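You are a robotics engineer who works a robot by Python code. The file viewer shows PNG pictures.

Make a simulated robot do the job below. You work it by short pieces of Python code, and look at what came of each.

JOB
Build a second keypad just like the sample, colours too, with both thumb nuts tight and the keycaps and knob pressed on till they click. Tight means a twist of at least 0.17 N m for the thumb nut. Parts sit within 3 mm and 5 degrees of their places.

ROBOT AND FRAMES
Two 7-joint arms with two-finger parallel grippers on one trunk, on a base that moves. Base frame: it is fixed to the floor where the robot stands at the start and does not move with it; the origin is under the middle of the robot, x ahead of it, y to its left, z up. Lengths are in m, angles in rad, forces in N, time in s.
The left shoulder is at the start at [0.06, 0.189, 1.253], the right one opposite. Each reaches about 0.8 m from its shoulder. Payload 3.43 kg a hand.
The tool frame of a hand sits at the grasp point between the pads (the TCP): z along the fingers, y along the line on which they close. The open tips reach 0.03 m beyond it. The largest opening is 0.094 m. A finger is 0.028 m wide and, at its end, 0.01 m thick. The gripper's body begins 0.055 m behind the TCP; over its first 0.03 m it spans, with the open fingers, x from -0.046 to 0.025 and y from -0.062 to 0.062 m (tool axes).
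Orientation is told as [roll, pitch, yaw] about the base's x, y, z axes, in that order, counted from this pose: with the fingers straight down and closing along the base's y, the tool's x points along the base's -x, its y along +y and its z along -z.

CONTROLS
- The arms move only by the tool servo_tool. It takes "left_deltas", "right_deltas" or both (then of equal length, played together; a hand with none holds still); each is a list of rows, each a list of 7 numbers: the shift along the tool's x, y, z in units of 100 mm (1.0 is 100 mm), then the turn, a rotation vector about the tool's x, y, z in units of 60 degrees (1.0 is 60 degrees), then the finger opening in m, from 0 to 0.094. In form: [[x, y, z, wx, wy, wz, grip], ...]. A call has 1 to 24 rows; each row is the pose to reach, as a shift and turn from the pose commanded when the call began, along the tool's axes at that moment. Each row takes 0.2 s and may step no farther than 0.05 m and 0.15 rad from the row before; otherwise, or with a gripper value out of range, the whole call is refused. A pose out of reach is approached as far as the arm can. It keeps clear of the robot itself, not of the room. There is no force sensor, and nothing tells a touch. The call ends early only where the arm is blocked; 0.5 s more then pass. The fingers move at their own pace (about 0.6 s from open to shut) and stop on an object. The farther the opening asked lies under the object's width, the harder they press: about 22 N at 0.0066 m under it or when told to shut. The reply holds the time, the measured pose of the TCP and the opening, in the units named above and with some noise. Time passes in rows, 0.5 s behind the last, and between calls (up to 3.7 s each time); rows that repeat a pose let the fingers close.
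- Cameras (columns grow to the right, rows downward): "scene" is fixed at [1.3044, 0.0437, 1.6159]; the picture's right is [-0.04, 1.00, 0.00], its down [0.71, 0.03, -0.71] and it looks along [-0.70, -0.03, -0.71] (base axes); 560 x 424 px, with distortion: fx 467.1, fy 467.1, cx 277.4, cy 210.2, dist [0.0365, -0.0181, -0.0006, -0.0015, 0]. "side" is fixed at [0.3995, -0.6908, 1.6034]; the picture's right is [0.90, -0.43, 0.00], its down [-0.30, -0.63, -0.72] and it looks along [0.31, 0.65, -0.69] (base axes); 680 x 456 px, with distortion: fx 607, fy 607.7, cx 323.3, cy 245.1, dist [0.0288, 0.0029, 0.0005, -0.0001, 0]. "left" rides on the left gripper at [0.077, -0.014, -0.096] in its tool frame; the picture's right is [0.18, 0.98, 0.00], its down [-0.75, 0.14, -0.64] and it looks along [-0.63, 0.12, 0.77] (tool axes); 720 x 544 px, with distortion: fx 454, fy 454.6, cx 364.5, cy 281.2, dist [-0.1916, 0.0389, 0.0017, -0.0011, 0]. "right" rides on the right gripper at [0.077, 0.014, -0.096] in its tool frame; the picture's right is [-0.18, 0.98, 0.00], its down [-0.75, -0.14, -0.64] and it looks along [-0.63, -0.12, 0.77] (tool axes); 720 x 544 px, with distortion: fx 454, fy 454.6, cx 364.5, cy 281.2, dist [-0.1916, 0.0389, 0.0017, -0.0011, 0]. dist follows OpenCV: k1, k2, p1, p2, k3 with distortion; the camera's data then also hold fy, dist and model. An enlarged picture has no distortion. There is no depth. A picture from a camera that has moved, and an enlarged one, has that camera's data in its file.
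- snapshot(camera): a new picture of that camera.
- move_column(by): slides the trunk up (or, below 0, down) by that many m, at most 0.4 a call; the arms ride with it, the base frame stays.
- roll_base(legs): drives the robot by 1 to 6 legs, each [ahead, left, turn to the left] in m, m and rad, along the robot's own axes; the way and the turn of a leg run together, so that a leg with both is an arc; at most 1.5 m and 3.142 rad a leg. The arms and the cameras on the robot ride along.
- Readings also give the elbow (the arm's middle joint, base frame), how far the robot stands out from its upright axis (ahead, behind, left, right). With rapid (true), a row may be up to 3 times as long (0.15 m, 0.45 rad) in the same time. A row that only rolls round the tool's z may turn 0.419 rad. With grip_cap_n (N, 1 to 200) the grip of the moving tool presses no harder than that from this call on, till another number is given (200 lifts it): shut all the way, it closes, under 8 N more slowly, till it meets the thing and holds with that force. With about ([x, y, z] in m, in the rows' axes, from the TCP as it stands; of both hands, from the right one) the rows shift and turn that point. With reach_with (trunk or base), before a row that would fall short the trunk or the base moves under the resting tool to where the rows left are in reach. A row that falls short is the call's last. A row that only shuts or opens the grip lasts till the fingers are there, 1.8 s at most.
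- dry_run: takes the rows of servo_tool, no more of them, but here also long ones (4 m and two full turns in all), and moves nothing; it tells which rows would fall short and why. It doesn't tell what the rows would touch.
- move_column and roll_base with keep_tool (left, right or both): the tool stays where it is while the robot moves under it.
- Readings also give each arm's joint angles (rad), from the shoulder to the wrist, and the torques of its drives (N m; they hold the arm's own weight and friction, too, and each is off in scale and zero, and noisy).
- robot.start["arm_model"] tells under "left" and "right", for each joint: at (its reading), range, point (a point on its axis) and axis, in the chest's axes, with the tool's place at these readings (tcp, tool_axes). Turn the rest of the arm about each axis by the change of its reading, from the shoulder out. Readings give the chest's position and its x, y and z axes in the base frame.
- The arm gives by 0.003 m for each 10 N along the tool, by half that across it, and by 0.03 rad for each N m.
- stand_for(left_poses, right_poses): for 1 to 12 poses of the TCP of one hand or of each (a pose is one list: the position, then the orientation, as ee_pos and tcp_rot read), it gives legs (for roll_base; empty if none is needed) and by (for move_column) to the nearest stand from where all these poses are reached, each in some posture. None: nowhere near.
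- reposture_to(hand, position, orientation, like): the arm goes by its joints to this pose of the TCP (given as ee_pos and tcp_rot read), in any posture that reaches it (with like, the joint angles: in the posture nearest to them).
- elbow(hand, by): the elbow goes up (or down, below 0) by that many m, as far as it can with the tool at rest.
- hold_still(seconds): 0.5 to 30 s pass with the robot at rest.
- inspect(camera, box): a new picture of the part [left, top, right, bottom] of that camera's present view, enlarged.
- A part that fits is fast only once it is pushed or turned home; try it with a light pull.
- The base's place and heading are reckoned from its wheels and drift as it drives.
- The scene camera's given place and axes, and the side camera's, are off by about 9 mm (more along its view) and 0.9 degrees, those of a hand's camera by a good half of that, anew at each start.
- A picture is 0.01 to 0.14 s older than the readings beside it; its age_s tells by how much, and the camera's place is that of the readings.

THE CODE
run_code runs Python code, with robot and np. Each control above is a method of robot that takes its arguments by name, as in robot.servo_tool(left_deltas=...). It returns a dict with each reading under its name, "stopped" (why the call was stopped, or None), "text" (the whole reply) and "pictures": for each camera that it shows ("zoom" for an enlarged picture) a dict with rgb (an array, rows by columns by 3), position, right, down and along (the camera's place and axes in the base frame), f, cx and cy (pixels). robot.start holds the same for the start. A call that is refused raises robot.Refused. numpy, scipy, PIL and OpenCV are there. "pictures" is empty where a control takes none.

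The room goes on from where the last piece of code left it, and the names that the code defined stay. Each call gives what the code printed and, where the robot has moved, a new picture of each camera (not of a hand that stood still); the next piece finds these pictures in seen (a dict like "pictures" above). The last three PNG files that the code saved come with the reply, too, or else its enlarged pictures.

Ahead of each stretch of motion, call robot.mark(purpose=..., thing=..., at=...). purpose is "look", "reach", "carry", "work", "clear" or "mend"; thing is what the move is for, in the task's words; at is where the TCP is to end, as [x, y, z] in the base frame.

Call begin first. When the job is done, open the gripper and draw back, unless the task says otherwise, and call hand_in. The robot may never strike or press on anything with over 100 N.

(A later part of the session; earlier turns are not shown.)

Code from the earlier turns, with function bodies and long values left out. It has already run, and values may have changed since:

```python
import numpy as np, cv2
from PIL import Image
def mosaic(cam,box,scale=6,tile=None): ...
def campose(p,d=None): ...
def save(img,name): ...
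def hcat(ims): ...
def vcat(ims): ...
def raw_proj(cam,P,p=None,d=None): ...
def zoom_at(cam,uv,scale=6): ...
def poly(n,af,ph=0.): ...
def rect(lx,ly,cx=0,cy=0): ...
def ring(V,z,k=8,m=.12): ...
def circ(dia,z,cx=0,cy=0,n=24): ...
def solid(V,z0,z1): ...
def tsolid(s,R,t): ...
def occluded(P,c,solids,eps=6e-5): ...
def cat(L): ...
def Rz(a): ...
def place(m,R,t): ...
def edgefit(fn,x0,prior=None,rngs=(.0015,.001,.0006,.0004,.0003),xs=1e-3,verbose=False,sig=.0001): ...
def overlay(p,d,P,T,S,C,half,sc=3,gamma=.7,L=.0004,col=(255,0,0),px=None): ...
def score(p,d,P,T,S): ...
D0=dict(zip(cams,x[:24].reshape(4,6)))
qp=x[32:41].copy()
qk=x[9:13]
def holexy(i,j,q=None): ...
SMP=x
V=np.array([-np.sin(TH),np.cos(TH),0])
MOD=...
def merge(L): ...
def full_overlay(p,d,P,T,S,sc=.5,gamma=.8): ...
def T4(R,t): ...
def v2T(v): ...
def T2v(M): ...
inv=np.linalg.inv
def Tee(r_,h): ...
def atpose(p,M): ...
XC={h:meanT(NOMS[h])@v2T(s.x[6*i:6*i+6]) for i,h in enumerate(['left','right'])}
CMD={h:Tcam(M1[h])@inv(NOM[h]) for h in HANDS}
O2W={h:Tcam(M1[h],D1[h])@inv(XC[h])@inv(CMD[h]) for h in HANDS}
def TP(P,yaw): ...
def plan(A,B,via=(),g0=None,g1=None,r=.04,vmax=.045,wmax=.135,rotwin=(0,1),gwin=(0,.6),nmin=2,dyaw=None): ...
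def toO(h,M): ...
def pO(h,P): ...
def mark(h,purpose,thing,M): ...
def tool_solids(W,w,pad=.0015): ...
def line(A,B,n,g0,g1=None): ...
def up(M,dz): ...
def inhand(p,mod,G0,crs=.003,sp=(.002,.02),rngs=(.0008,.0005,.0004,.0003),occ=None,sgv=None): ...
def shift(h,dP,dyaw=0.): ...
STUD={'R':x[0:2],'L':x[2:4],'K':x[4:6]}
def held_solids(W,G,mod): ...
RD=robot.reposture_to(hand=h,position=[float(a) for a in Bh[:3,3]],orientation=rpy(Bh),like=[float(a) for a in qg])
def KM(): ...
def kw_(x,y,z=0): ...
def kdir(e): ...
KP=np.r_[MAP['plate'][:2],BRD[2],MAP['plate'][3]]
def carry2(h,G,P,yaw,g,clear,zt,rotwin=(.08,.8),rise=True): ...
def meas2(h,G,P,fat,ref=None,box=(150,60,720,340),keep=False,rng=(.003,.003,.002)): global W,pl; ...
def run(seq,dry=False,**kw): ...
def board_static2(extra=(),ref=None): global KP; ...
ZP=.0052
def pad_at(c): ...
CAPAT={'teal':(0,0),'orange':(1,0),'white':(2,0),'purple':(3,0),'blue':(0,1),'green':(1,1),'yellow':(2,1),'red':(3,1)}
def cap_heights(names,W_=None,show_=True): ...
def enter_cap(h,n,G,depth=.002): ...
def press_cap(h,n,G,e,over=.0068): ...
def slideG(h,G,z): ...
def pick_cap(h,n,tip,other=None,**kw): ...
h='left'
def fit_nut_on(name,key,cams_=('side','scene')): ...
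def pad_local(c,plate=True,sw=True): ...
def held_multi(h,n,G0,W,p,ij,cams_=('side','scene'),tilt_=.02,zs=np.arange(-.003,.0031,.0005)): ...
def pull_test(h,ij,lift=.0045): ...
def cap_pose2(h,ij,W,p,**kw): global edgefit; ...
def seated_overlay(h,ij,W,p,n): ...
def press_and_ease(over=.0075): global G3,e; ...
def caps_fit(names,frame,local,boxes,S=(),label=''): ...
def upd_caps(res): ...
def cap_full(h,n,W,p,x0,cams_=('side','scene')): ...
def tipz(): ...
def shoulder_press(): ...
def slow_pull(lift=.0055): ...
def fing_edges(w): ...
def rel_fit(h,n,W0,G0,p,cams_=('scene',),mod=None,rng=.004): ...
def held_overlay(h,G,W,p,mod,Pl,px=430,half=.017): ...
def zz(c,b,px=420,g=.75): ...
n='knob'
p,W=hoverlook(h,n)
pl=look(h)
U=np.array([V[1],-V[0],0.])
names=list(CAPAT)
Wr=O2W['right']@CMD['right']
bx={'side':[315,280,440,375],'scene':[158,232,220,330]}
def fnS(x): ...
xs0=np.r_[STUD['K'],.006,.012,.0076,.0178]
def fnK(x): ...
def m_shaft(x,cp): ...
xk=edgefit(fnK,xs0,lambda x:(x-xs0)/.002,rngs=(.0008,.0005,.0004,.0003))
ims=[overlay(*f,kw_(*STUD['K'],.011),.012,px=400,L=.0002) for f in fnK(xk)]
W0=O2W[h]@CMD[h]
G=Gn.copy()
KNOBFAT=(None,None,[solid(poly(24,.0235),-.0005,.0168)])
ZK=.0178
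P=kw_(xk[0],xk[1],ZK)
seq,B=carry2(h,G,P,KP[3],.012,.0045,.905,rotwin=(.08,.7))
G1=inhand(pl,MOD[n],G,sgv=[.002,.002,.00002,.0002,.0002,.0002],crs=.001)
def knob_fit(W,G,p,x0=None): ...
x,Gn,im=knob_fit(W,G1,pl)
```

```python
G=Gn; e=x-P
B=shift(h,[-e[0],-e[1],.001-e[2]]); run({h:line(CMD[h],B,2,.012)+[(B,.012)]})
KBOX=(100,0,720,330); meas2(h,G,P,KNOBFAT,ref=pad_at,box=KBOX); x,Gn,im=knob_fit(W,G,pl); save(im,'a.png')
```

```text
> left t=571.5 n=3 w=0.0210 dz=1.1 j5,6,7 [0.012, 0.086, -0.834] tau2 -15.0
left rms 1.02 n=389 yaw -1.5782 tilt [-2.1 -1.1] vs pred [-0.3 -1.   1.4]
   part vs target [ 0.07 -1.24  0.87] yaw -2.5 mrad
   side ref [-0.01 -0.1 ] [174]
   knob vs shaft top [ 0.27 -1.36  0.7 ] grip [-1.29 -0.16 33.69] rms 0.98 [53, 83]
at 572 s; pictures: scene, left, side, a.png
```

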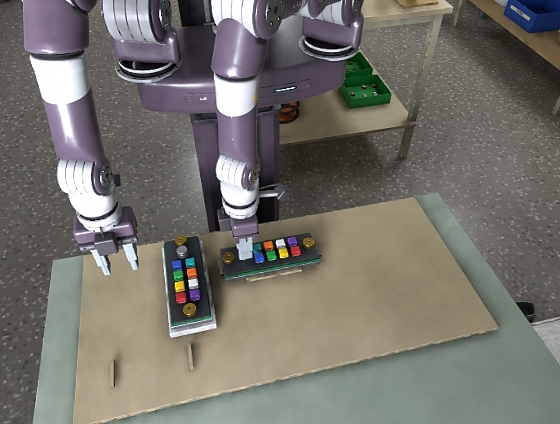

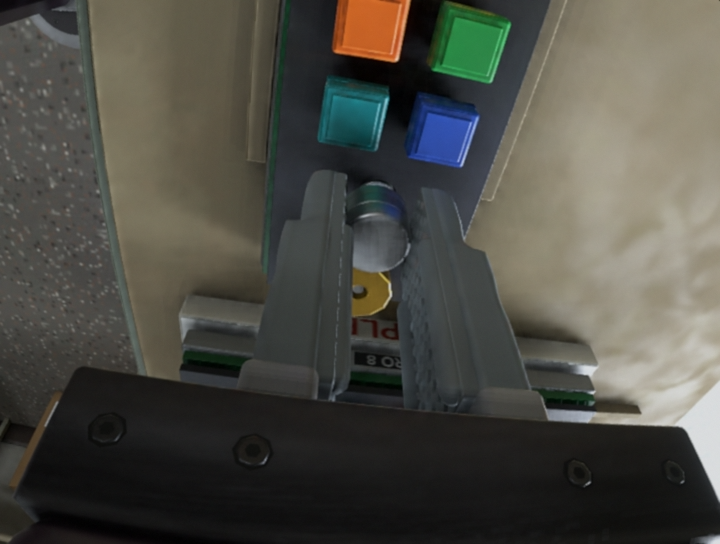

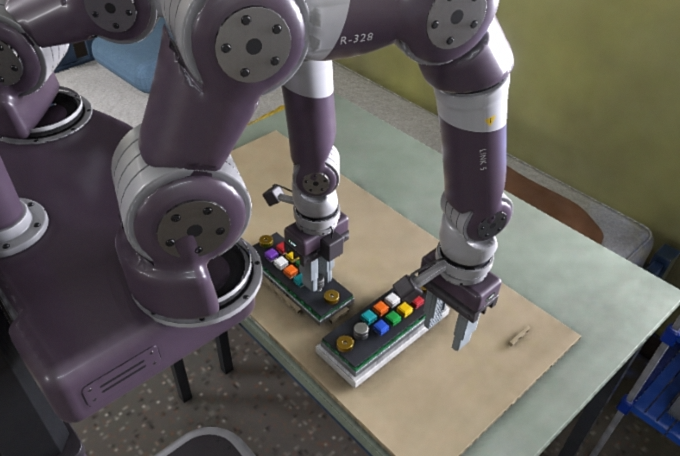

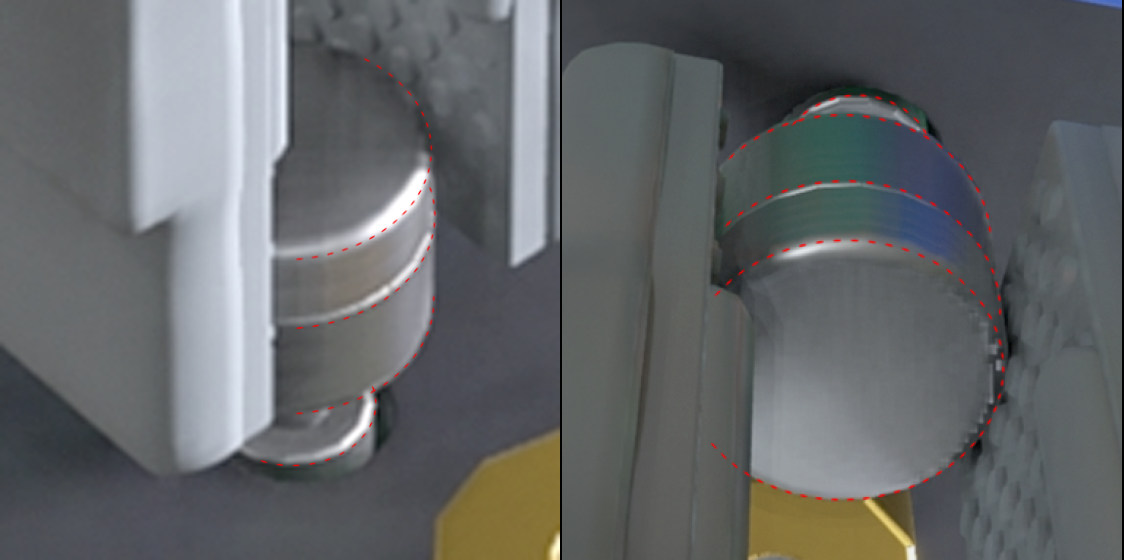

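```python
G[:3,3]=(G[:3,3]+Gn[:3,3])/2; e=(W@G)[:3,3]-P; print(np.round(kdir(e)*1e3,2))
B0=shift(h,[-e[0],-e[1],0]); B=shift(h,[-e[0],-e[1],-.0035-e[2]])
run({h:[(B0,.012),(B0,.012)]+line(B0,B,2,.012)})
meas2(h,G,P,KNOBFAT,ref=pad_at,box=KBOX); x,Gn,im=knob_fit(W,G,pl); save(im,'a.png'); print(RD[h+'_joint torques'])
```

```text
[ 0.17 -1.3   0.79]
 > left t=572.8 n=4 w=0.0210 dz=0.7 j5,6,7 [0.033, 0.084, -0.86] tau2 -15.8
left rms 1.01 n=391 yaw -1.5815 tilt [-2.7 -2. ] vs pred [-1.  -1.   1.8]
   part vs target [-0.45  0.19 -3.15] yaw -5.8 mrad
   side ref [-0.03 -0.13] [152]
   knob vs shaft top [-0.28  0.21 -3.36] grip [-1.36 -0.08 33.81] rms 0.99 [54, 87]
[1.04, -15.77, -5.92, -1.99, 0.09, -0.27, -0.01]
at 573 s; pictures: scene, left, side, a.png
```

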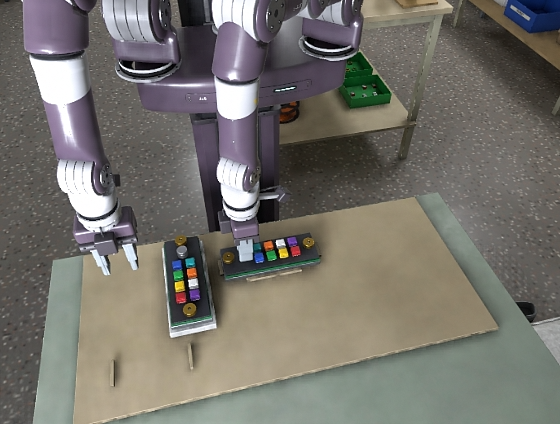

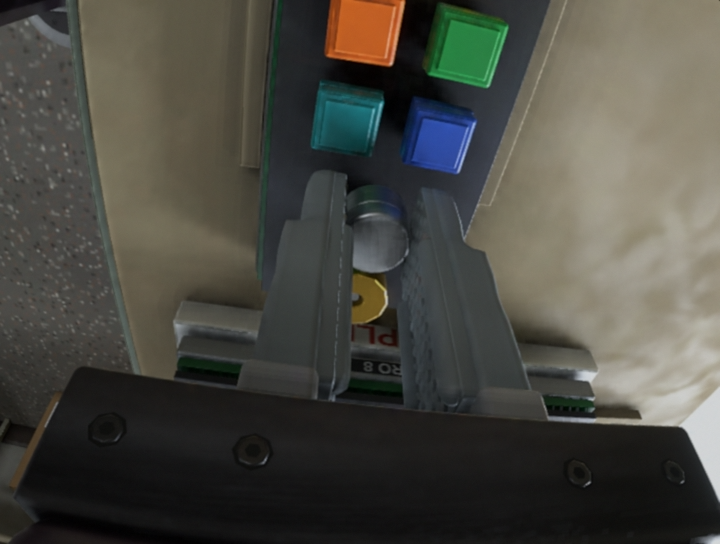

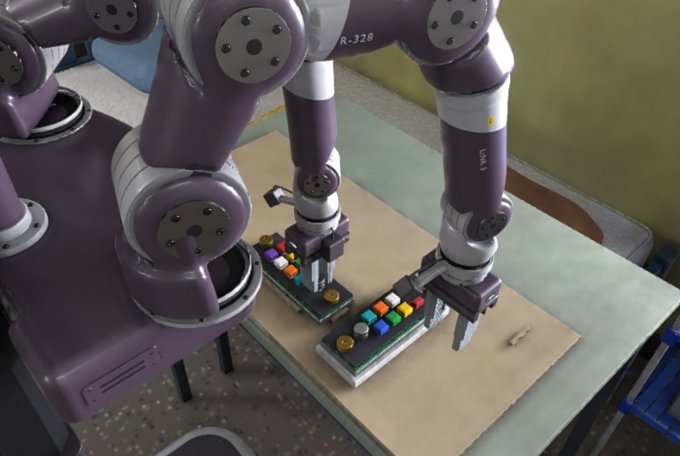

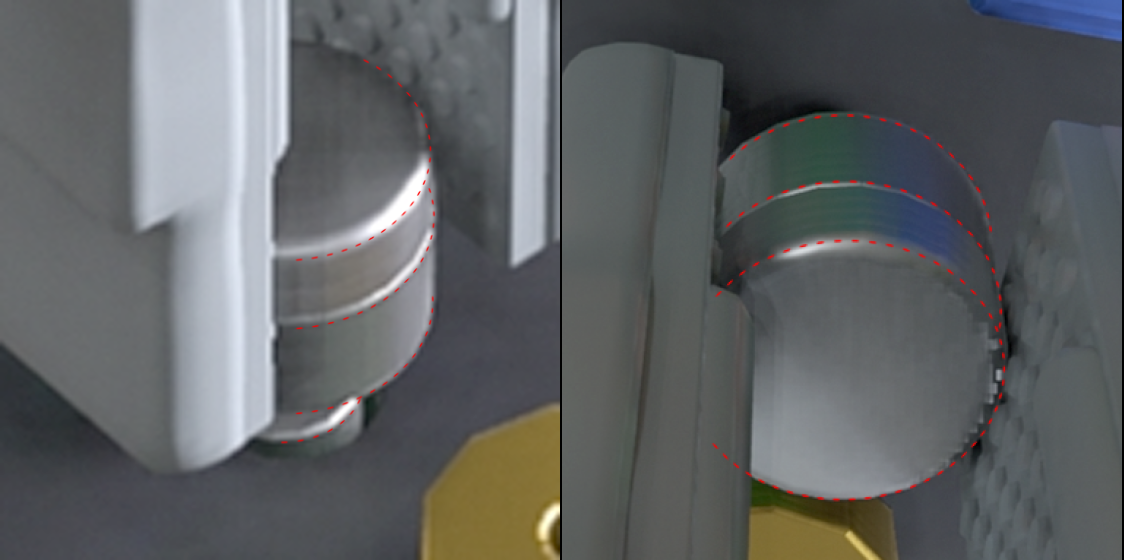

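```python
e=x-P; mark(h,'work','press the knob on till it clicks, and try it with a light pull',up(W,-.0066))
B=shift(h,[-e[0]*.5,-e[1]*.5,-.0099-e[2]-.007]); run({h:line(CMD[h],B,4,.012)+[(B,.012)]})
meas2(h,G,P,KNOBFAT,ref=pad_at,box=KBOX); x,Gn,im=knob_fit(W,G,pl); save(im,'a.png'); print(RD[h+'_joint torques'],'foot over plate %.2f'%((x[2]-KP[2]-ZP)*1e3))
```

```text
> left t=573.9 n=5 w=0.0212 dz=-2.5 j5,6,7 [0.031, 0.082, -0.855] tau2 -12.0
left rms 0.93 n=417 yaw -1.5809 tilt [-3.7 -1.7] vs pred [ 0.1 -1.5  0.1]
   part vs target [  0.32  -0.12 -13.82] yaw -5.2 mrad
   side ref [ 0.18 -0.19] [95]
   knob vs shaft top [ -1.38  -0.34 -11.45] grip [ 0.51 -0.33 31.23] rms 1.26 [49, 35]
[1.47, -12.03, -5.45, -2.9, 0.13, -0.77, -0.1] foot over plate 1.15
at 574 s; pictures: scene, left, side, a.png
```

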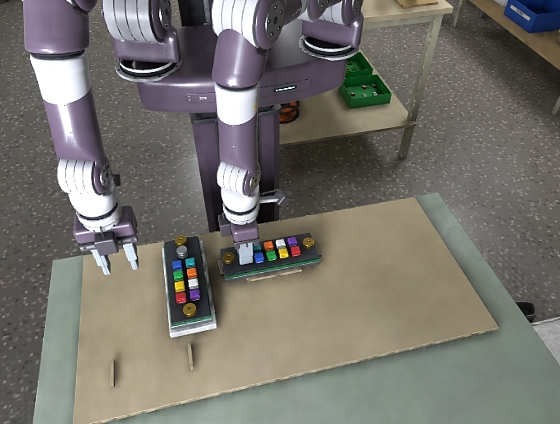

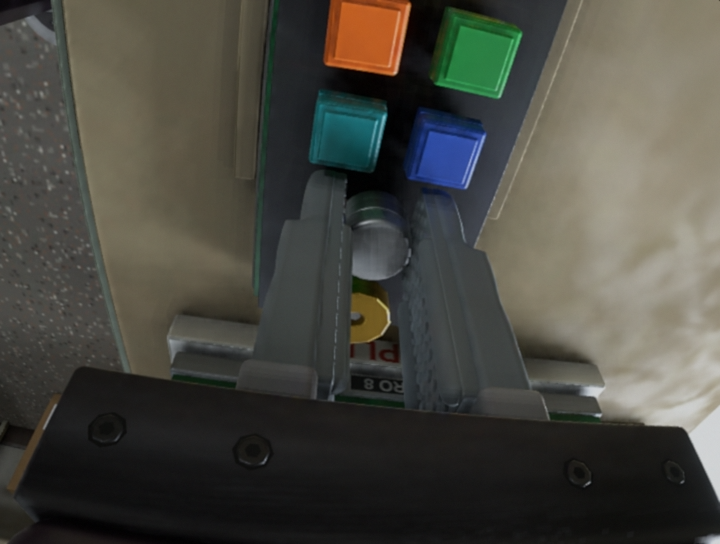

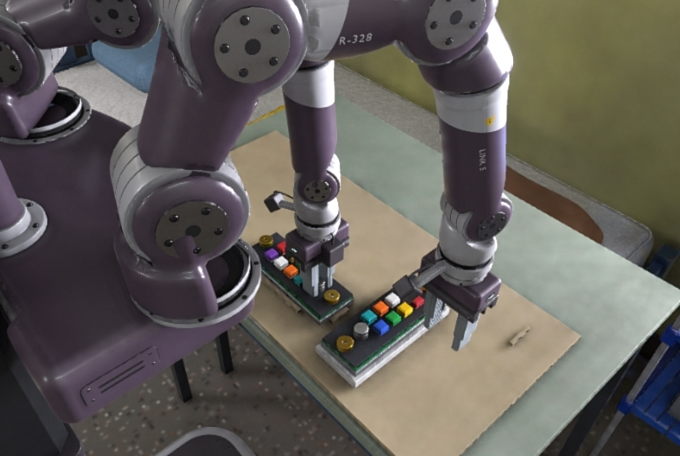

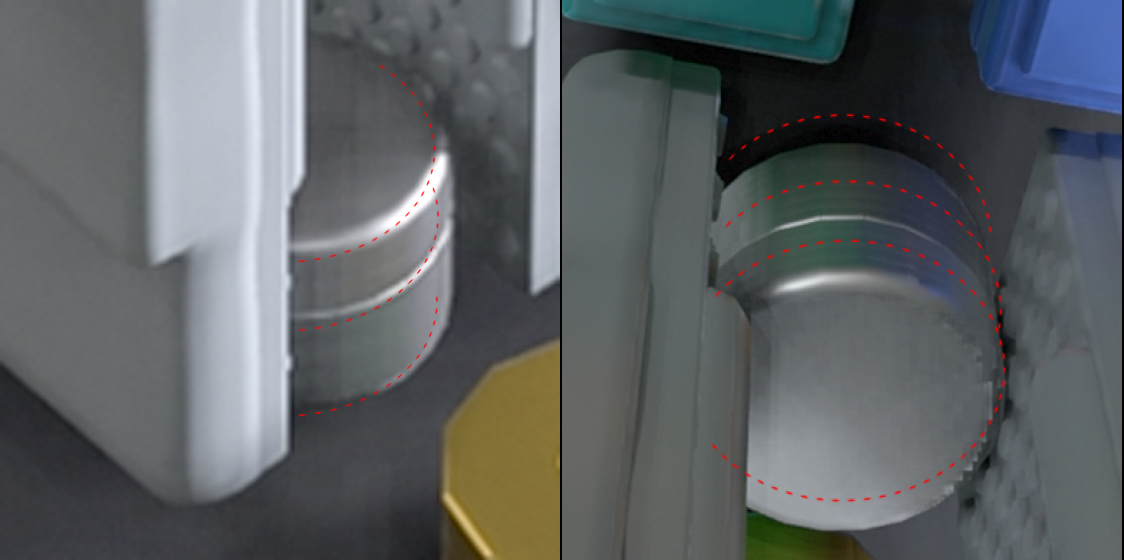

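```python
def G_home(W,dz=-.0099): Gh=G.copy(); Gh[:3,3]=(inv(W)@np.r_[P+[0,0,dz],1])[:3]; return Gh
x,Gn,im=knob_fit(W,G_home(W),pl); save(im,'a.png'); print('foot over plate %.2f'%((x[2]-KP[2]-ZP)*1e3),'tips over plate %.2f'%((W[2,3]-.03-KP[2]-ZP)*1e3))
```

```text
side ref [ 0.18 -0.19] [95]
   knob vs shaft top [-0.07 -0.15 -9.72] grip [-0.82 -0.14 29.5 ] rms 0.98 [50, 85]
foot over plate 2.88 tips over plate 2.38
at 574 s; pictures: a.png
```

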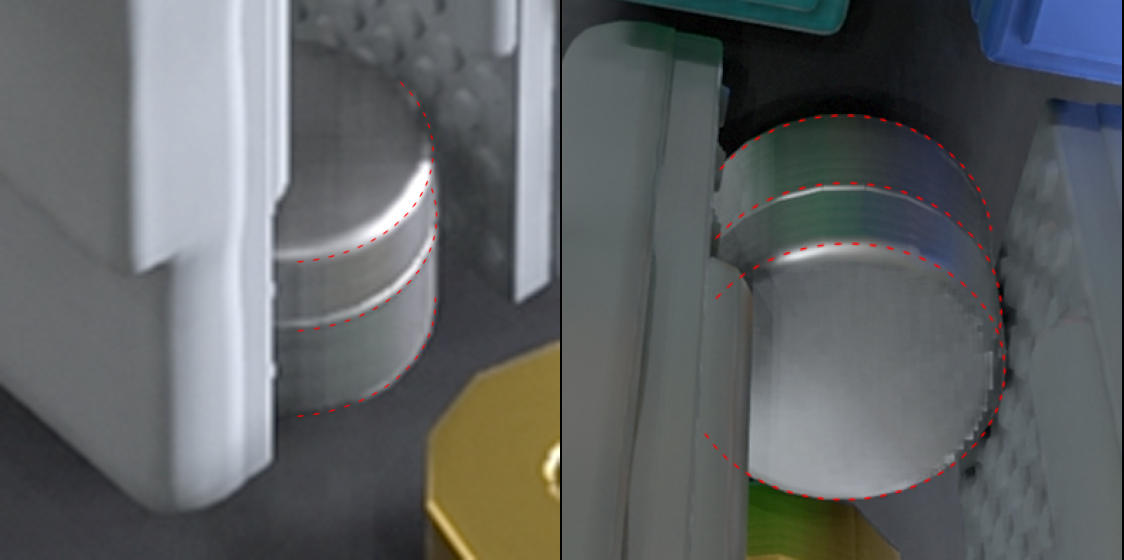

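```python
G=Gn; dz=-T2v(inv(CMD[h])@Tee(RD,h))[2]; Cn=shift(h,[0,0,dz-.0003]); run({h:line(CMD[h],Cn,2,.012)+[(Cn,.012)]*2},grip_cap_n=3)
meas2(h,G,P,KNOBFAT,ref=pad_at,box=KBOX); x,Gn,im1=knob_fit(W,G_home(W),pl); z1=W[2,3]
B=shift(h,[0,0,.0065]); run({h:[(CMD[h]@v2T(T2v(inv(CMD[h])@B)*t),.012) for t in (.2,.4,.6,.8,1)]}); meas2(h,G,P,KNOBFAT,ref=pad_at,box=KBOX); print('rose %.2f'%((W[2,3]-z1)*1e3),RD[h+'_joint torques'])
x,Gn,im2=knob_fit(W,G_home(W),pl); save(vcat([im1,im2]),'a.png')
```

```text
> left t=574.8 n=4 w=0.0215 dz=2.6 j5,6,7 [0.028, 0.08, -0.853] tau2 -15.3
left rms 0.97 n=406 yaw -1.5751 tilt [-1.  -0.9] vs pred [-0.  -1.5  0.2]
   part vs target [ -0.46   0.01 -10.74] yaw 0.6 mrad
   side ref [ 0.2  -0.18] [95]
   knob vs shaft top [-0.11 -0.01 -9.69] grip [-1.17 -0.15 28.45] rms 0.93 [50, 87]
 > left t=576.1 n=5 w=0.0217 dz=1.7 j5,6,7 [0.023, 0.082, -0.848] tau2 -16.0
left rms 0.98 n=395 yaw -1.5813 tilt [-1.8  0.4] vs pred [ 1.  -1.1  1.6]
   part vs target [-1.21 -0.29 -4.53] yaw -5.6 mrad
rose 6.21 [1.17, -16.03, -6.42, -2.15, 0.15, -0.11, -0.07]
   side ref [ 0.19 -0.17] [96]
   knob vs shaft top [-0.01 -0.2  -9.61] grip [-2.   -0.03 34.58] rms 1.07 [57, 87]
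at 576 s; pictures: scene, left, side, a.png
```

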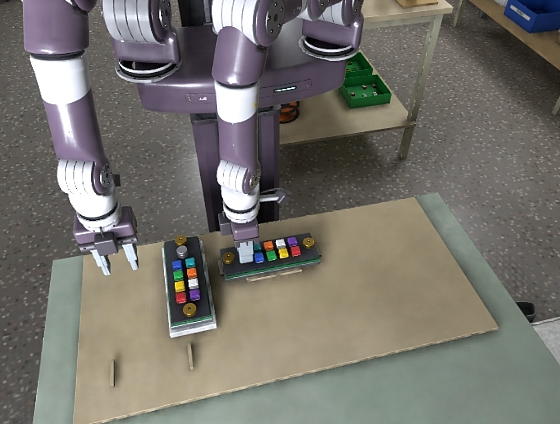

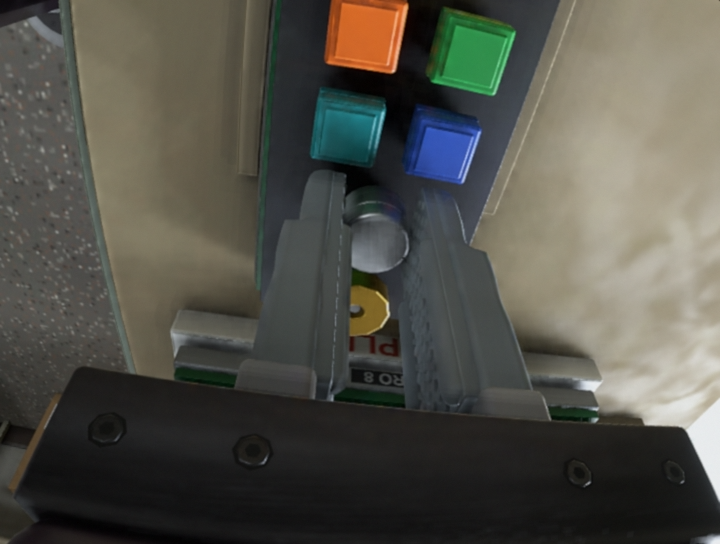

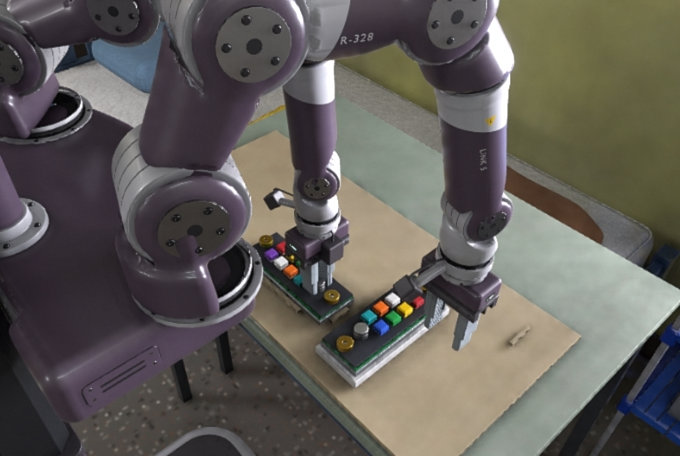

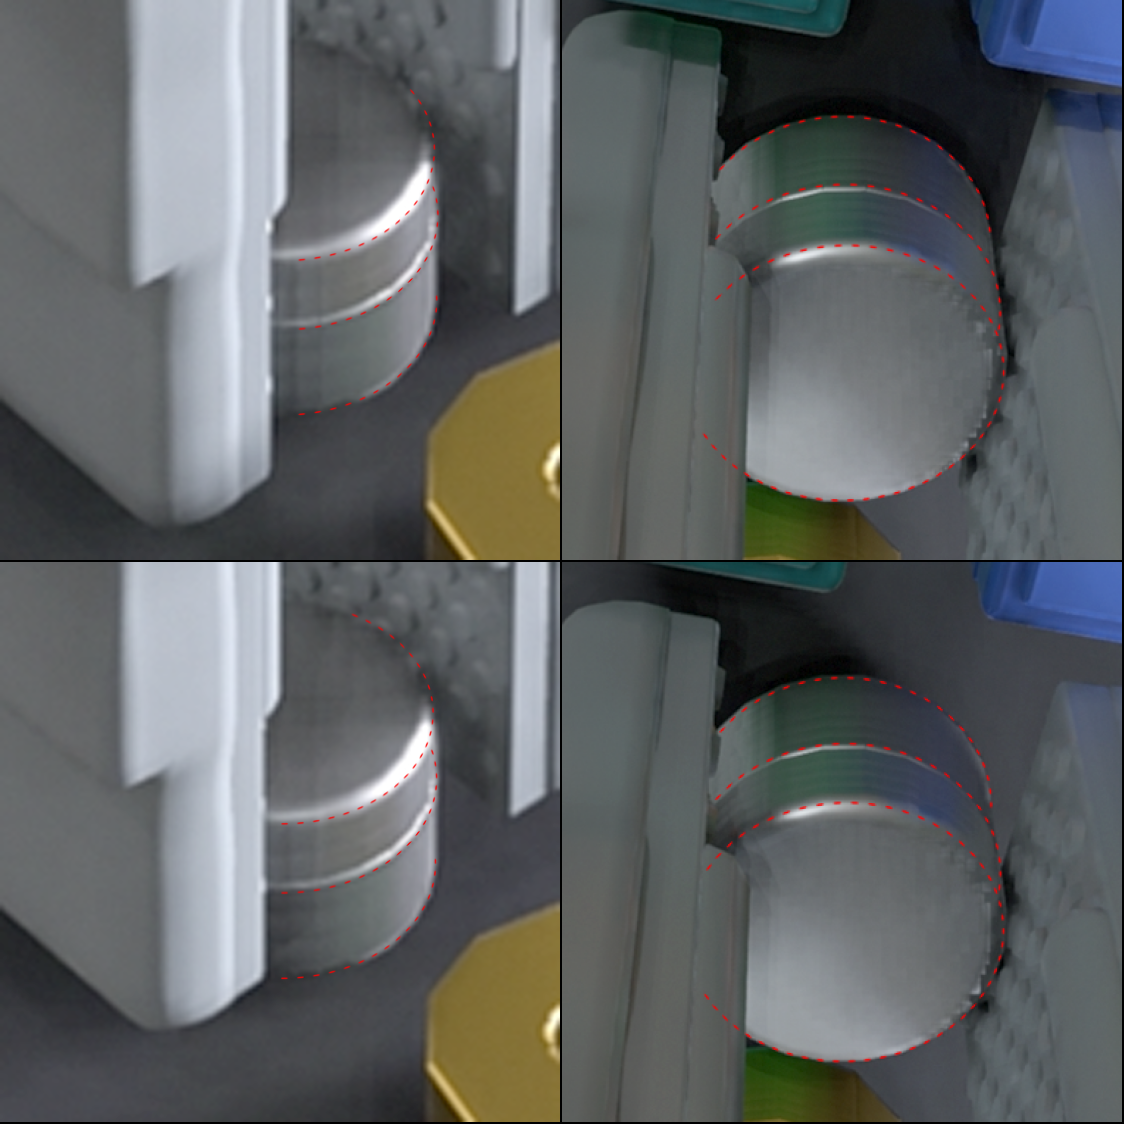

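```python
A=CMD[h]; Pw=U*.68+V*(-.02)+np.array([0,0,.96]); B=toO(h,TP(Pw,KP[3]+.35))
s=[(A,.034)]+plan(A,B,via=[np.r_[A[:2,3],pO(h,[0,0,.94])[2]]],g0=.034,g1=.04,r=.035,vmax=.04,rotwin=(.3,1))
print(np.round([(O2W[h]@M)[:3,3] for M,g in s],3)); print(run({h:s},dry=True)['text'][:200])
mark(h,'clear','the knob',O2W[h]@B); run({h:s},grip_cap_n=200)
board_static2([],ref=pad_at)
res,ims=caps_fit(names,KM()@T4(np.eye(3),[0,0,ZP]),{k:holexy(*CAPAT[k])[:2] for k in names},{'side':[255,228,345,305],'scene':[235,225,315,275]})
pa=mosaic('side',[245,222,445,392]); pb=mosaic('scene',[155,222,330,340])
Image.fromarray(pa['rgb']).save('a.png'); Image.fromarray(pb['rgb']).save('b.png')
```

```text
[[ 0.689 -0.059  0.875]
 [ 0.689 -0.059  0.891]
 [ 0.689 -0.056  0.922]
 [ 0.685 -0.03   0.942]
 [ 0.681  0.004  0.945]
 [ 0.676  0.039  0.948]
 [ 0.671  0.073  0.951]
 [ 0.667  0.107  0.954]
 [ 0.662  0.141  0.957]
 [ 0.659  0.164  0.959]
 [ 0.658  0.173  0.96 ]]
every row is in reach
 > left t=579.3 n=11 w=0.0404 dz=2.7 j5,6,7 [-0.072, 0.012, -1.094] tau2 -12.7
board moved (u,v,yaw) [ 0.08 -0.03] 1.3 rms 1.15 KP [ 0.6442 -0.1959  0.8315] -1.5743988575964023
 teal    dx,dy,foot over plate, yaw [-0.06  0.01  3.27 -5.15] rms 1.19 [99, 92]
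 orange  dx,dy,foot over plate, yaw [ 0.16  0.01  3.24 34.85] rms 1.16 [99, 95]
 white   dx,dy,foot over plate, yaw [0.08 0.17 3.17 2.96] rms 1.12 [96, 90]
 purple  dx,dy,foot over plate, yaw [ 0.33  0.16  3.42 -2.9 ] rms 1.18 [97, 93]
 blue    dx,dy,foot over plate, yaw [-0.15 -0.06  3.26 -1.85] rms 1.12 [97, 92]
 green   dx,dy,foot over plate, yaw [-0.05  0.28  3.29  2.38] rms 1.14 [97, 95]
 yellow  dx,dy,foot over plate, yaw [ 0.21 -0.26  3.12  2.94] rms 1.10 [97, 95]
 red     dx,dy,foot over plate, yaw [ 0.22  0.26  3.27 -9.7 ] rms 1.14 [97, 93]
at 579 s; pictures: scene, left, side, a.png, b.png
```

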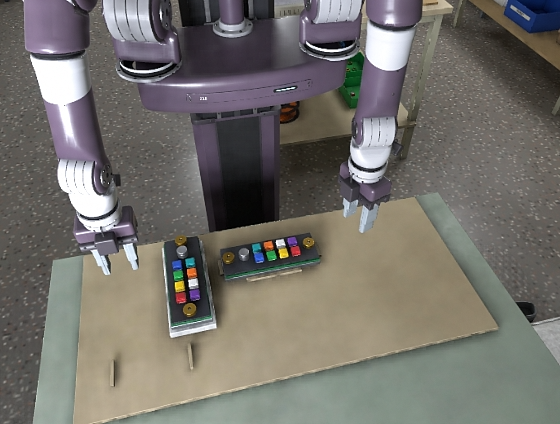

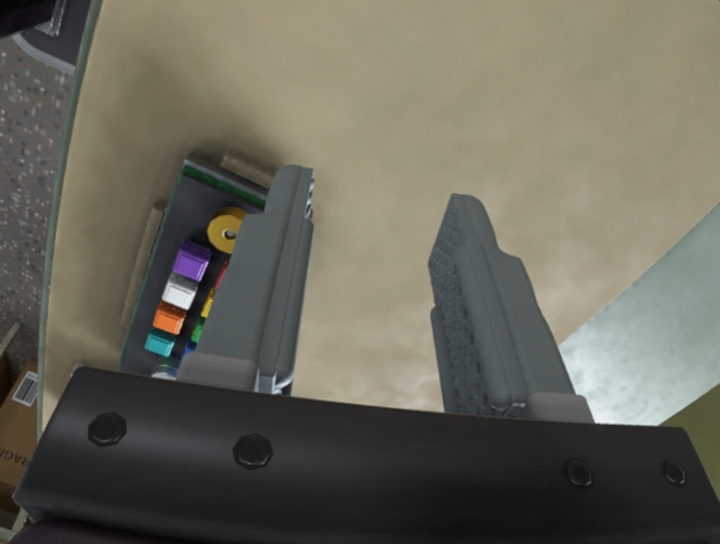

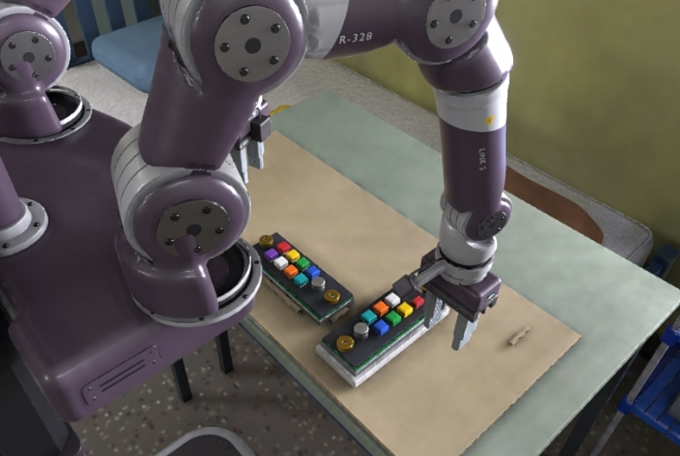

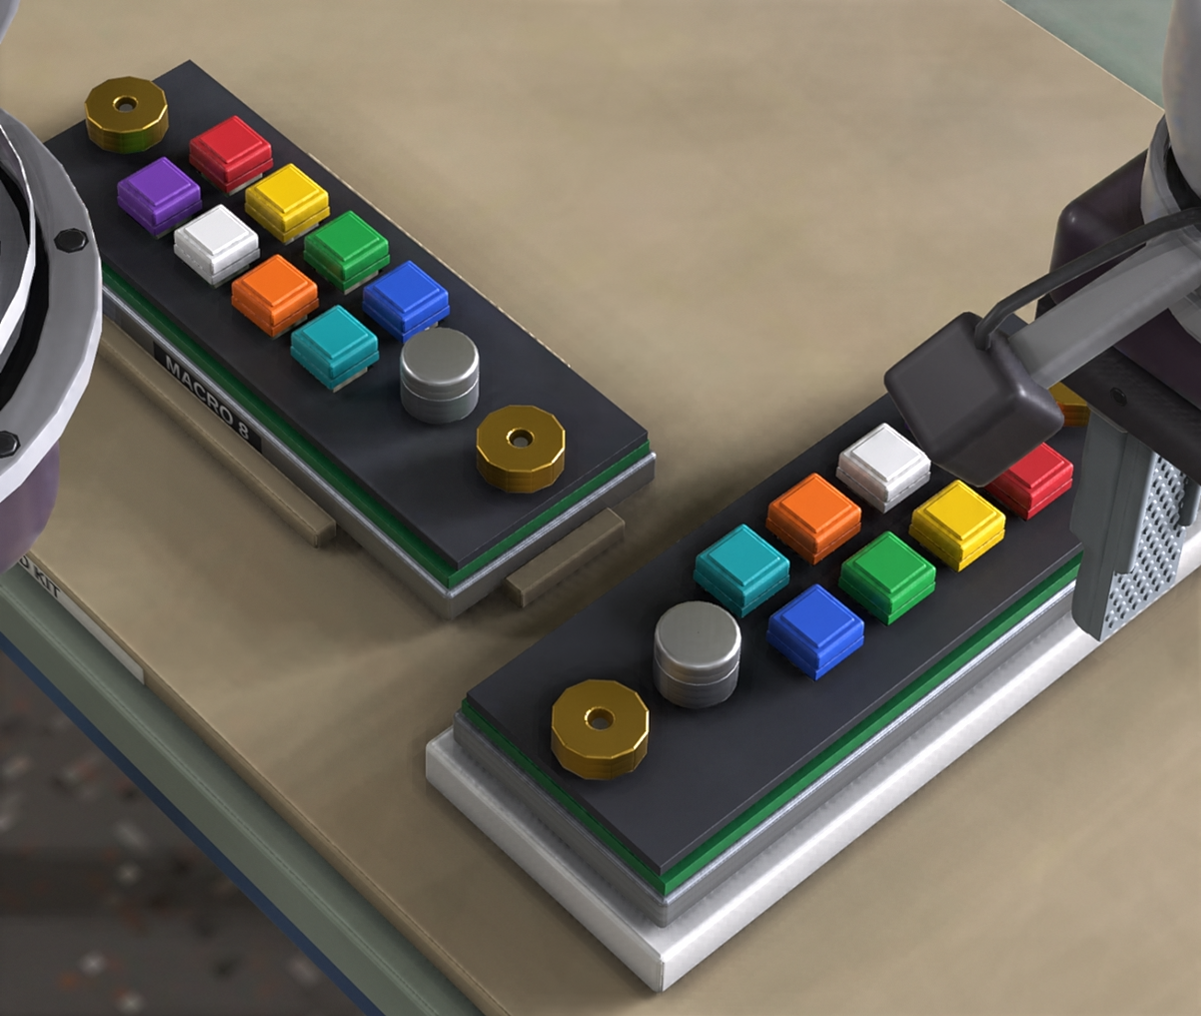

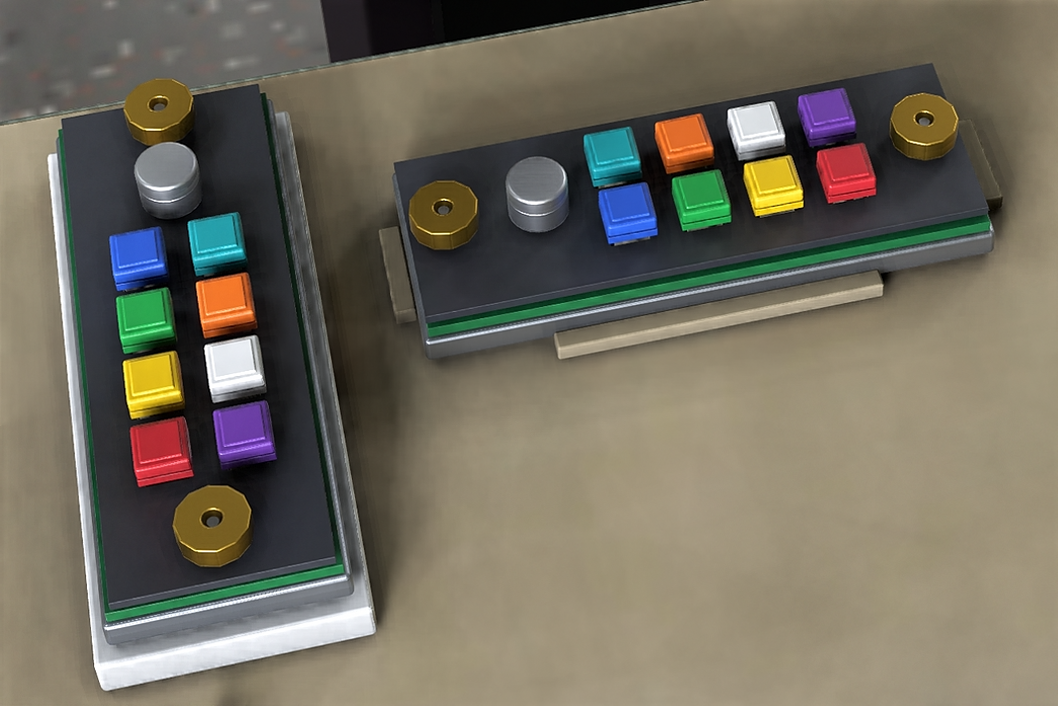

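```python
def round_fit(frame,mod,xy,z0,boxc,S=(),label='',yaw=None):
    R,t=frame[:3,:3],frame[:3,3]; C=R@np.r_[xy,z0]+t; Z=[]
    for c in ('side','scene'):
        z=zoom_at(c,raw_proj(c,C+[0,0,.006],d=D0[c])[0]); cp=campose(z,D0[c])[1]; m=place(mod,R,C); v=~occluded(m[0],cp,m[2]+list(S)); Z.append((z,D0[c],v))
    fn=lambda x:[(z,d,*place((mod[0][v],mod[1][v],[]),R,C+R@x)) for z,d,v in Z]
    x=edgefit(fn,np.zeros(3),rngs=(.0008,.0005,.0004)); print(label,'xy',np.round((xy+x[:2])*1e3,2),'foot over plate %.2f'%((z0+x[2])*1e3),'rms %.2f'%edgefit.last['rms'],edgefit.last['n'])
    return hcat([overlay(*f,C+[0,0,.007],.018,px=300,L=.0002) for f in fn(x)])
FM=KM()@T4(np.eye(3),[0,0,ZP]); km=(*cat([circ(qk[0],0,n=60),circ(qk[0],qk[1],n=60),circ(qk[2],qk[3],n=60)]),MOD['knob'][2])
Sr=tool_solids(Wr,RD['right_width'],.003)+[tsolid(solid(rect(.05,.06,.077,.014),-.13,-.07),Wr[:3,:3],Wr[:3,3]),tsolid(solid(rect(.08,.14,-.01,0),-.2,-.05),Wr[:3,:3],Wr[:3,3])]
ps={c:mosaic(c,b) for c,b in bx.items()}
xs_=edgefit(fnS,np.zeros(4),lambda x:x/np.array([.005,.005,.0005,.02]),rngs=(.0015,.001,.0006,.0004)); print(xs_,edgefit.last['rms'],edgefit.last['n']); FS=T4(Rz(SMP[3]+xs_[3]),SMP[:3]+xs_[:3])
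i1=round_fit(FM,km,np.array([.0557,0]),.0028,None,label='mine knob'); i2=round_fit(FS,km,np.array([.0557,0]),.0028,None,label='sample knob')
save(hcat([i1,i2]),'a.png')
resS,_=caps_fit(['teal','blue','orange','green','white','yellow'],FS,{k:holexy(*CAPAT[k])[:2] for k in names},bx,label='sample')
save(hcat([zz('side',[288,262,324,292],500,.45),zz('side',[357,306,393,336],500,.45)]),'b.png')
```

```text
[ 0.0005 -0.0007  0.      0.0005] 0.7997256849110147 [29, 51]
mine knob xy [55.68 -0.03] foot over plate 2.78 rms 0.88 [126, 127]
sample knob xy [55.53  0.07] foot over plate 2.09 rms 0.97 [126, 124]
sample teal    dx,dy,foot over plate, yaw [-0.11  0.16  2.92  2.52] rms 1.16 [105, 103]
sample blue    dx,dy,foot over plate, yaw [-0.02  0.23  3.07 -4.97] rms 1.23 [104, 101]
sample orange  dx,dy,foot over plate, yaw [-0.2   0.1   2.78 -2.3 ] rms 1.12 [105, 95]
sample green   dx,dy,foot over plate, yaw [-0.17  0.07  2.84  5.9 ] rms 1.22 [105, 97]
sample white   dx,dy,foot over plate, yaw [-0.22  0.09  2.63  2.67] rms 1.08 [104, 90]
sample yellow  dx,dy,foot over plate, yaw [-0.26  0.04  2.69  6.57] rms 1.17 [105, 97]
at 579 s; pictures: a.png, b.png
```

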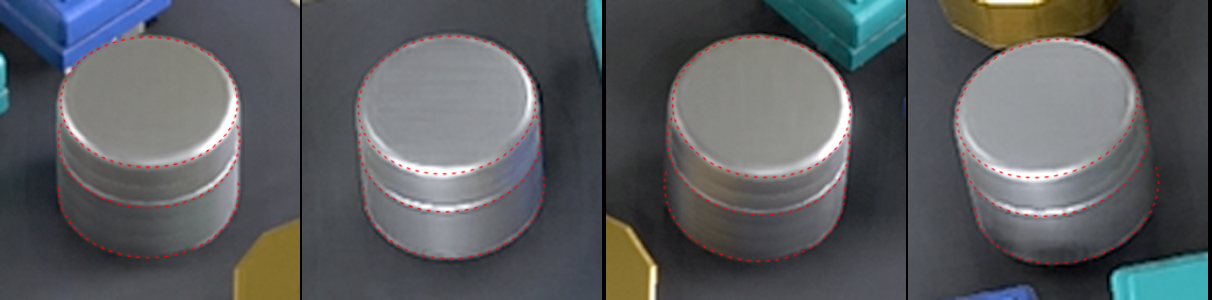

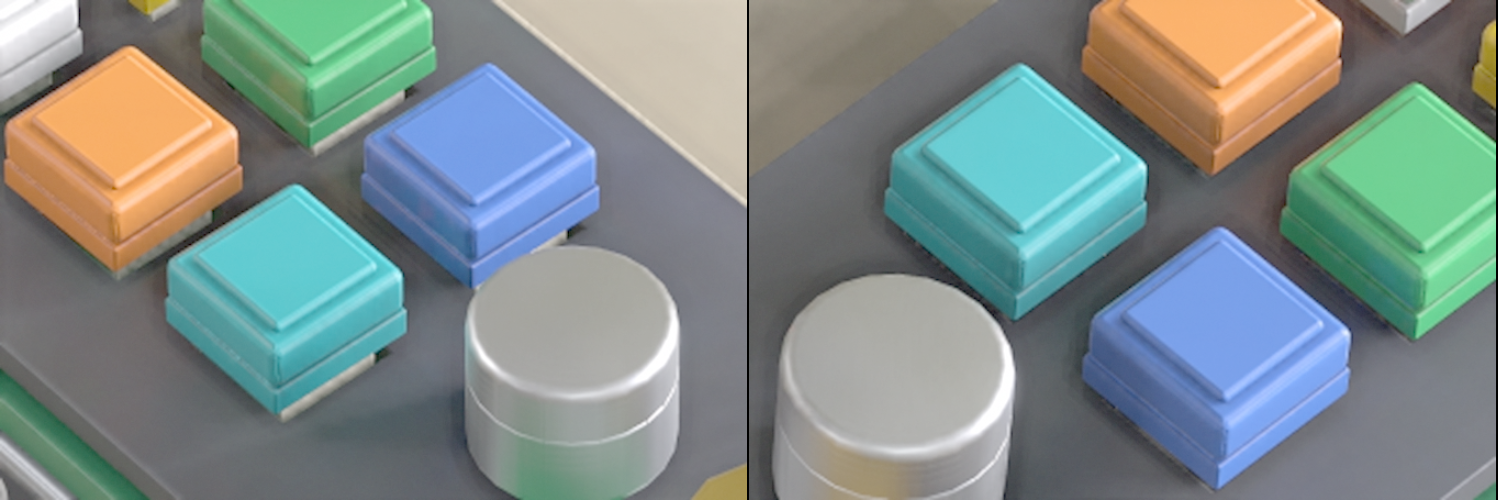

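```python
def nut_fit(frame,xy,label,cams_=('side','scene'),S=()):
    R,t=frame[:3,:3],frame[:3,3]; C=R@np.r_[xy,0]+t; zs={c:zoom_at(c,raw_proj(c,C+[0,0,.006],d=D0[c])[0]) for c in cams_}
    def fn(x): m=place(place(MOD['nutA'],Rz(x[3]),np.r_[xy,0]+x[:3]),R,t); return [(z,D0[c],m[0],m[1],m[2]+list(S)) for c,z in zs.items()]
    a0=max(np.arange(0,.52,.04),key=lambda a:sum(score(*f) for f in fn(np.r_[0,0,0,a])))
    x=edgefit(fn,np.r_[0,0,0,a0],rngs=(.0007,.0005,.0004)); print(label,'xy',np.round((xy+x[:2])*1e3,2),'foot %.2f yaw %.3f'%(x[2]*1e3,x[3]),edgefit.last['n'],'rms %.2f'%edgefit.last['rms'])
    return hcat([overlay(*f,C+[0,0,.006],.02,px=300,L=.0003) for f in fn(x)])
ims=[nut_fit(FM,np.array([.0894,0]),'mine R'),nut_fit(FM,np.array([-.0874,0]),'mine L'),nut_fit(FS,np.array([.0891,0]),'sample R')]
def plate_end(frame,label):
    R,t=frame[:3,:3],frame[:3,3]; e=ring(rect(qp[0],qp[1]),0,120,.02); k=(e[0][:,0]>.0); zs={c:mosaic(c,list(np.r_[uv-[45,36],uv+[45,36]].astype(int))) for c in ('side','scene') for uv in [raw_proj(c,R@[.06,0,0]+t,d=D0[c])[0]]}
    S=[solid(poly(24,.024,.0557,0),0,.02),solid(poly(24,.028,.089,0),0,.014),solid(rect(.11,.048,-.014,0),0,.014)]
    def fn(x): m=place((e[0][k]*np.r_[1,1+x[4],1],e[1][k],S),R@Rz(x[3]),t+R@x[:3]); return [(z,D0[c],m[0],m[1],m[2]) for c,z in zs.items()]
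    x=edgefit(fn,np.zeros(5),lambda x:x/np.array([.01,.01,.01,.02,.02]),rngs=(.0007,.0005,.0004)); print(label,'plate end',np.round(x*1e3,2),edgefit.last['n'],'rms %.2f'%edgefit.last['rms'])
    return hcat([cv2.resize(full_overlay(*f,sc=1,gamma=.6),(540,432)) for f in fn(x)])
j=[plate_end(FM,'mine'),plate_end(FS,'sample')]
save(hcat(ims),'a.png'); save(vcat(j),'b.png')
```

```text
mine R xy [89.54 -0.16] foot -0.06 yaw 0.285 [67, 66] rms 1.21
mine L xy [-87.47  -0.05] foot -0.01 yaw 0.042 [66, 66] rms 1.13
sample R xy [89.2   0.04] foot 0.12 yaw 0.258 [65, 65] rms 1.18
Traceback (most recent call last):
  File "code237", line 14, in <module>
    j=[plate_end(FM,'mine'),plate_end(FS,'sample')]
       ~~~~~~~~~^^^^^^^^^^^
  File "code237", line 10, in plate_end
    S=[solid(poly(24,.024,.0557,0),0,.02),solid(poly(24,.028,.089,0),0,.014),solid(rect(.11,.048,-.014,0),0,.014)]
             ~~~~^^^^^^^^^^^^^^^^^
TypeError: poly() takes from 2 to 3 positional arguments but 4 were given
at 579 s; pictures: 3452_zoom.png, 3453_zoom.png, 3454_zoom.png
```

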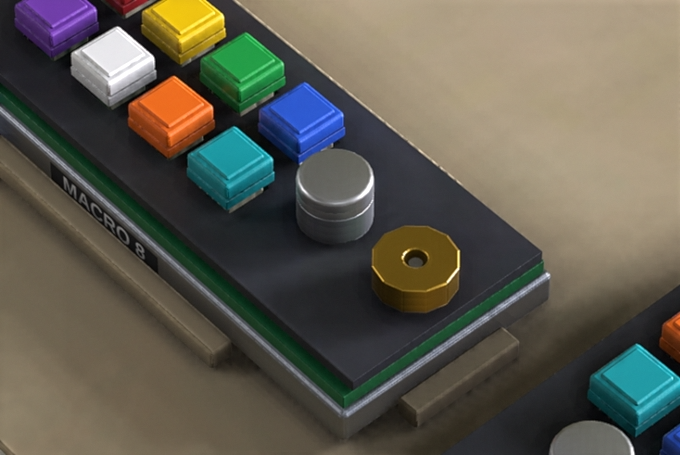

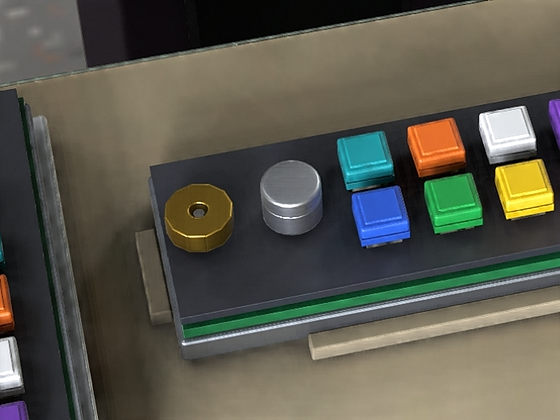

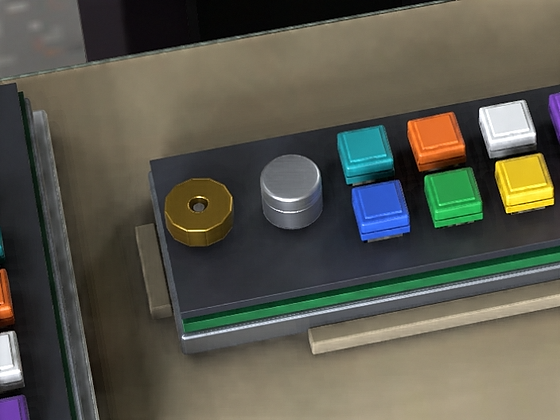

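```python
def feat_fit(frame,xy,z0,label):
    R,t=frame[:3,:3],frame[:3,3]; C=R@np.r_[xy,z0]+t; out=[]
    zs={c:zoom_at(c,raw_proj(c,C+[0,0,.006],d=D0[c])[0]) for c in ('side','scene')}; ims=[]
    for nm,dia,hz,sel in (('far top',.0208,.0156,lambda a:a<.25),('near foot',qk[0],0,lambda a:a>-.1),('all top',qk[2],qk[3],lambda a:a<2)):
        Z=[]
        for c,z in zs.items():
            cp=campose(z,D0[c])[1]; d=cp-C; d[2]=0; d/=np.linalg.norm(d); k=sel(circ(2.,0,n=90)[0]@d); Z.append((z,D0[c],k))
        fn=lambda x:[(z,d,circ(dia+x[3],hz,n=90)[0][k]+C+x[:3],circ(dia,hz,n=90)[1][k],[]) for z,d,k in Z]
        x=edgefit(fn,np.zeros(4),lambda x:np.r_[x[3]/.00002],rngs=(.0006,.0004,.0003)); print(label,nm,np.round(R.T@x[:3]*1e3+np.r_[xy,z0]*1e3,2),'rms %.2f'%edgefit.last['rms'],edgefit.last['n'])
        ims+= [overlay(*f,C+[0,0,.008],.016,px=280,L=.0001) for f in fn(x)]
    return hcat(ims)
save(vcat([feat_fit(FM,np.array([.0557,0]),.0026,'mine'),feat_fit(FS,np.array([.0556,0]),.0024,'sample')]),'a.png')
def plate_end(frame,label):
    R,t=frame[:3,:3],frame[:3,3]; e=ring(rect(qp[0],qp[1]),0,120,.02); k=(e[0][:,0]>.0); zs={c:mosaic(c,[int(a) for a in np.r_[uv-[45,36],uv+[45,36]]]) for c in ('side','scene') for uv in [raw_proj(c,R@[.06,0,0]+t,d=D0[c])[0]]}
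    S=[solid(rect(.024,.024,.0557,0),0,.02),solid(rect(.028,.028,.089,0),0,.014),solid(rect(.11,.048,-.014,0),0,.014)]
    def fn(x): m=place((e[0][k]*np.r_[1,1+x[4],1],e[1][k],S),R@Rz(x[3]),t+R@x[:3]); return [(z,D0[c],m[0],m[1],m[2]) for c,z in zs.items()]
    x=edgefit(fn,np.zeros(5),lambda x:x/np.array([.01,.01,.01,.02,.02]),rngs=(.0007,.0005,.0004)); print(label,'plate end',np.round(x*1e3,2),edgefit.last['n'],'rms %.2f'%edgefit.last['rms'])
    return hcat([cv2.resize(full_overlay(*f,sc=1,gamma=.6),(540,432)) for f in fn(x)])
save(vcat([plate_end(FM,'mine'),plate_end(FS,'sample')]),'b.png')
```

```text
mine far top [55.7   0.03  3.52] rms 0.98 [51, 52]
mine near foot [55.64 -0.05  2.7 ] rms 0.63 [48, 48]
mine all top [55.69  0.01  2.77] rms 0.96 [88, 90]
sample far top [55.48  0.09  2.87] rms 0.92 [52, 51]
sample near foot [55.56  0.05  1.94] rms 0.87 [48, 43]
sample all top [55.53  0.07  2.13] rms 1.04 [90, 90]
mine plate end [ 0.23 -0.18  0.38  5.76  0.63] [191, 148] rms 0.77
sample plate end [-0.07 -0.14 -0.12  0.09 -3.2 ] [185, 190] rms 0.87
at 579 s; pictures: a.png, b.png
```

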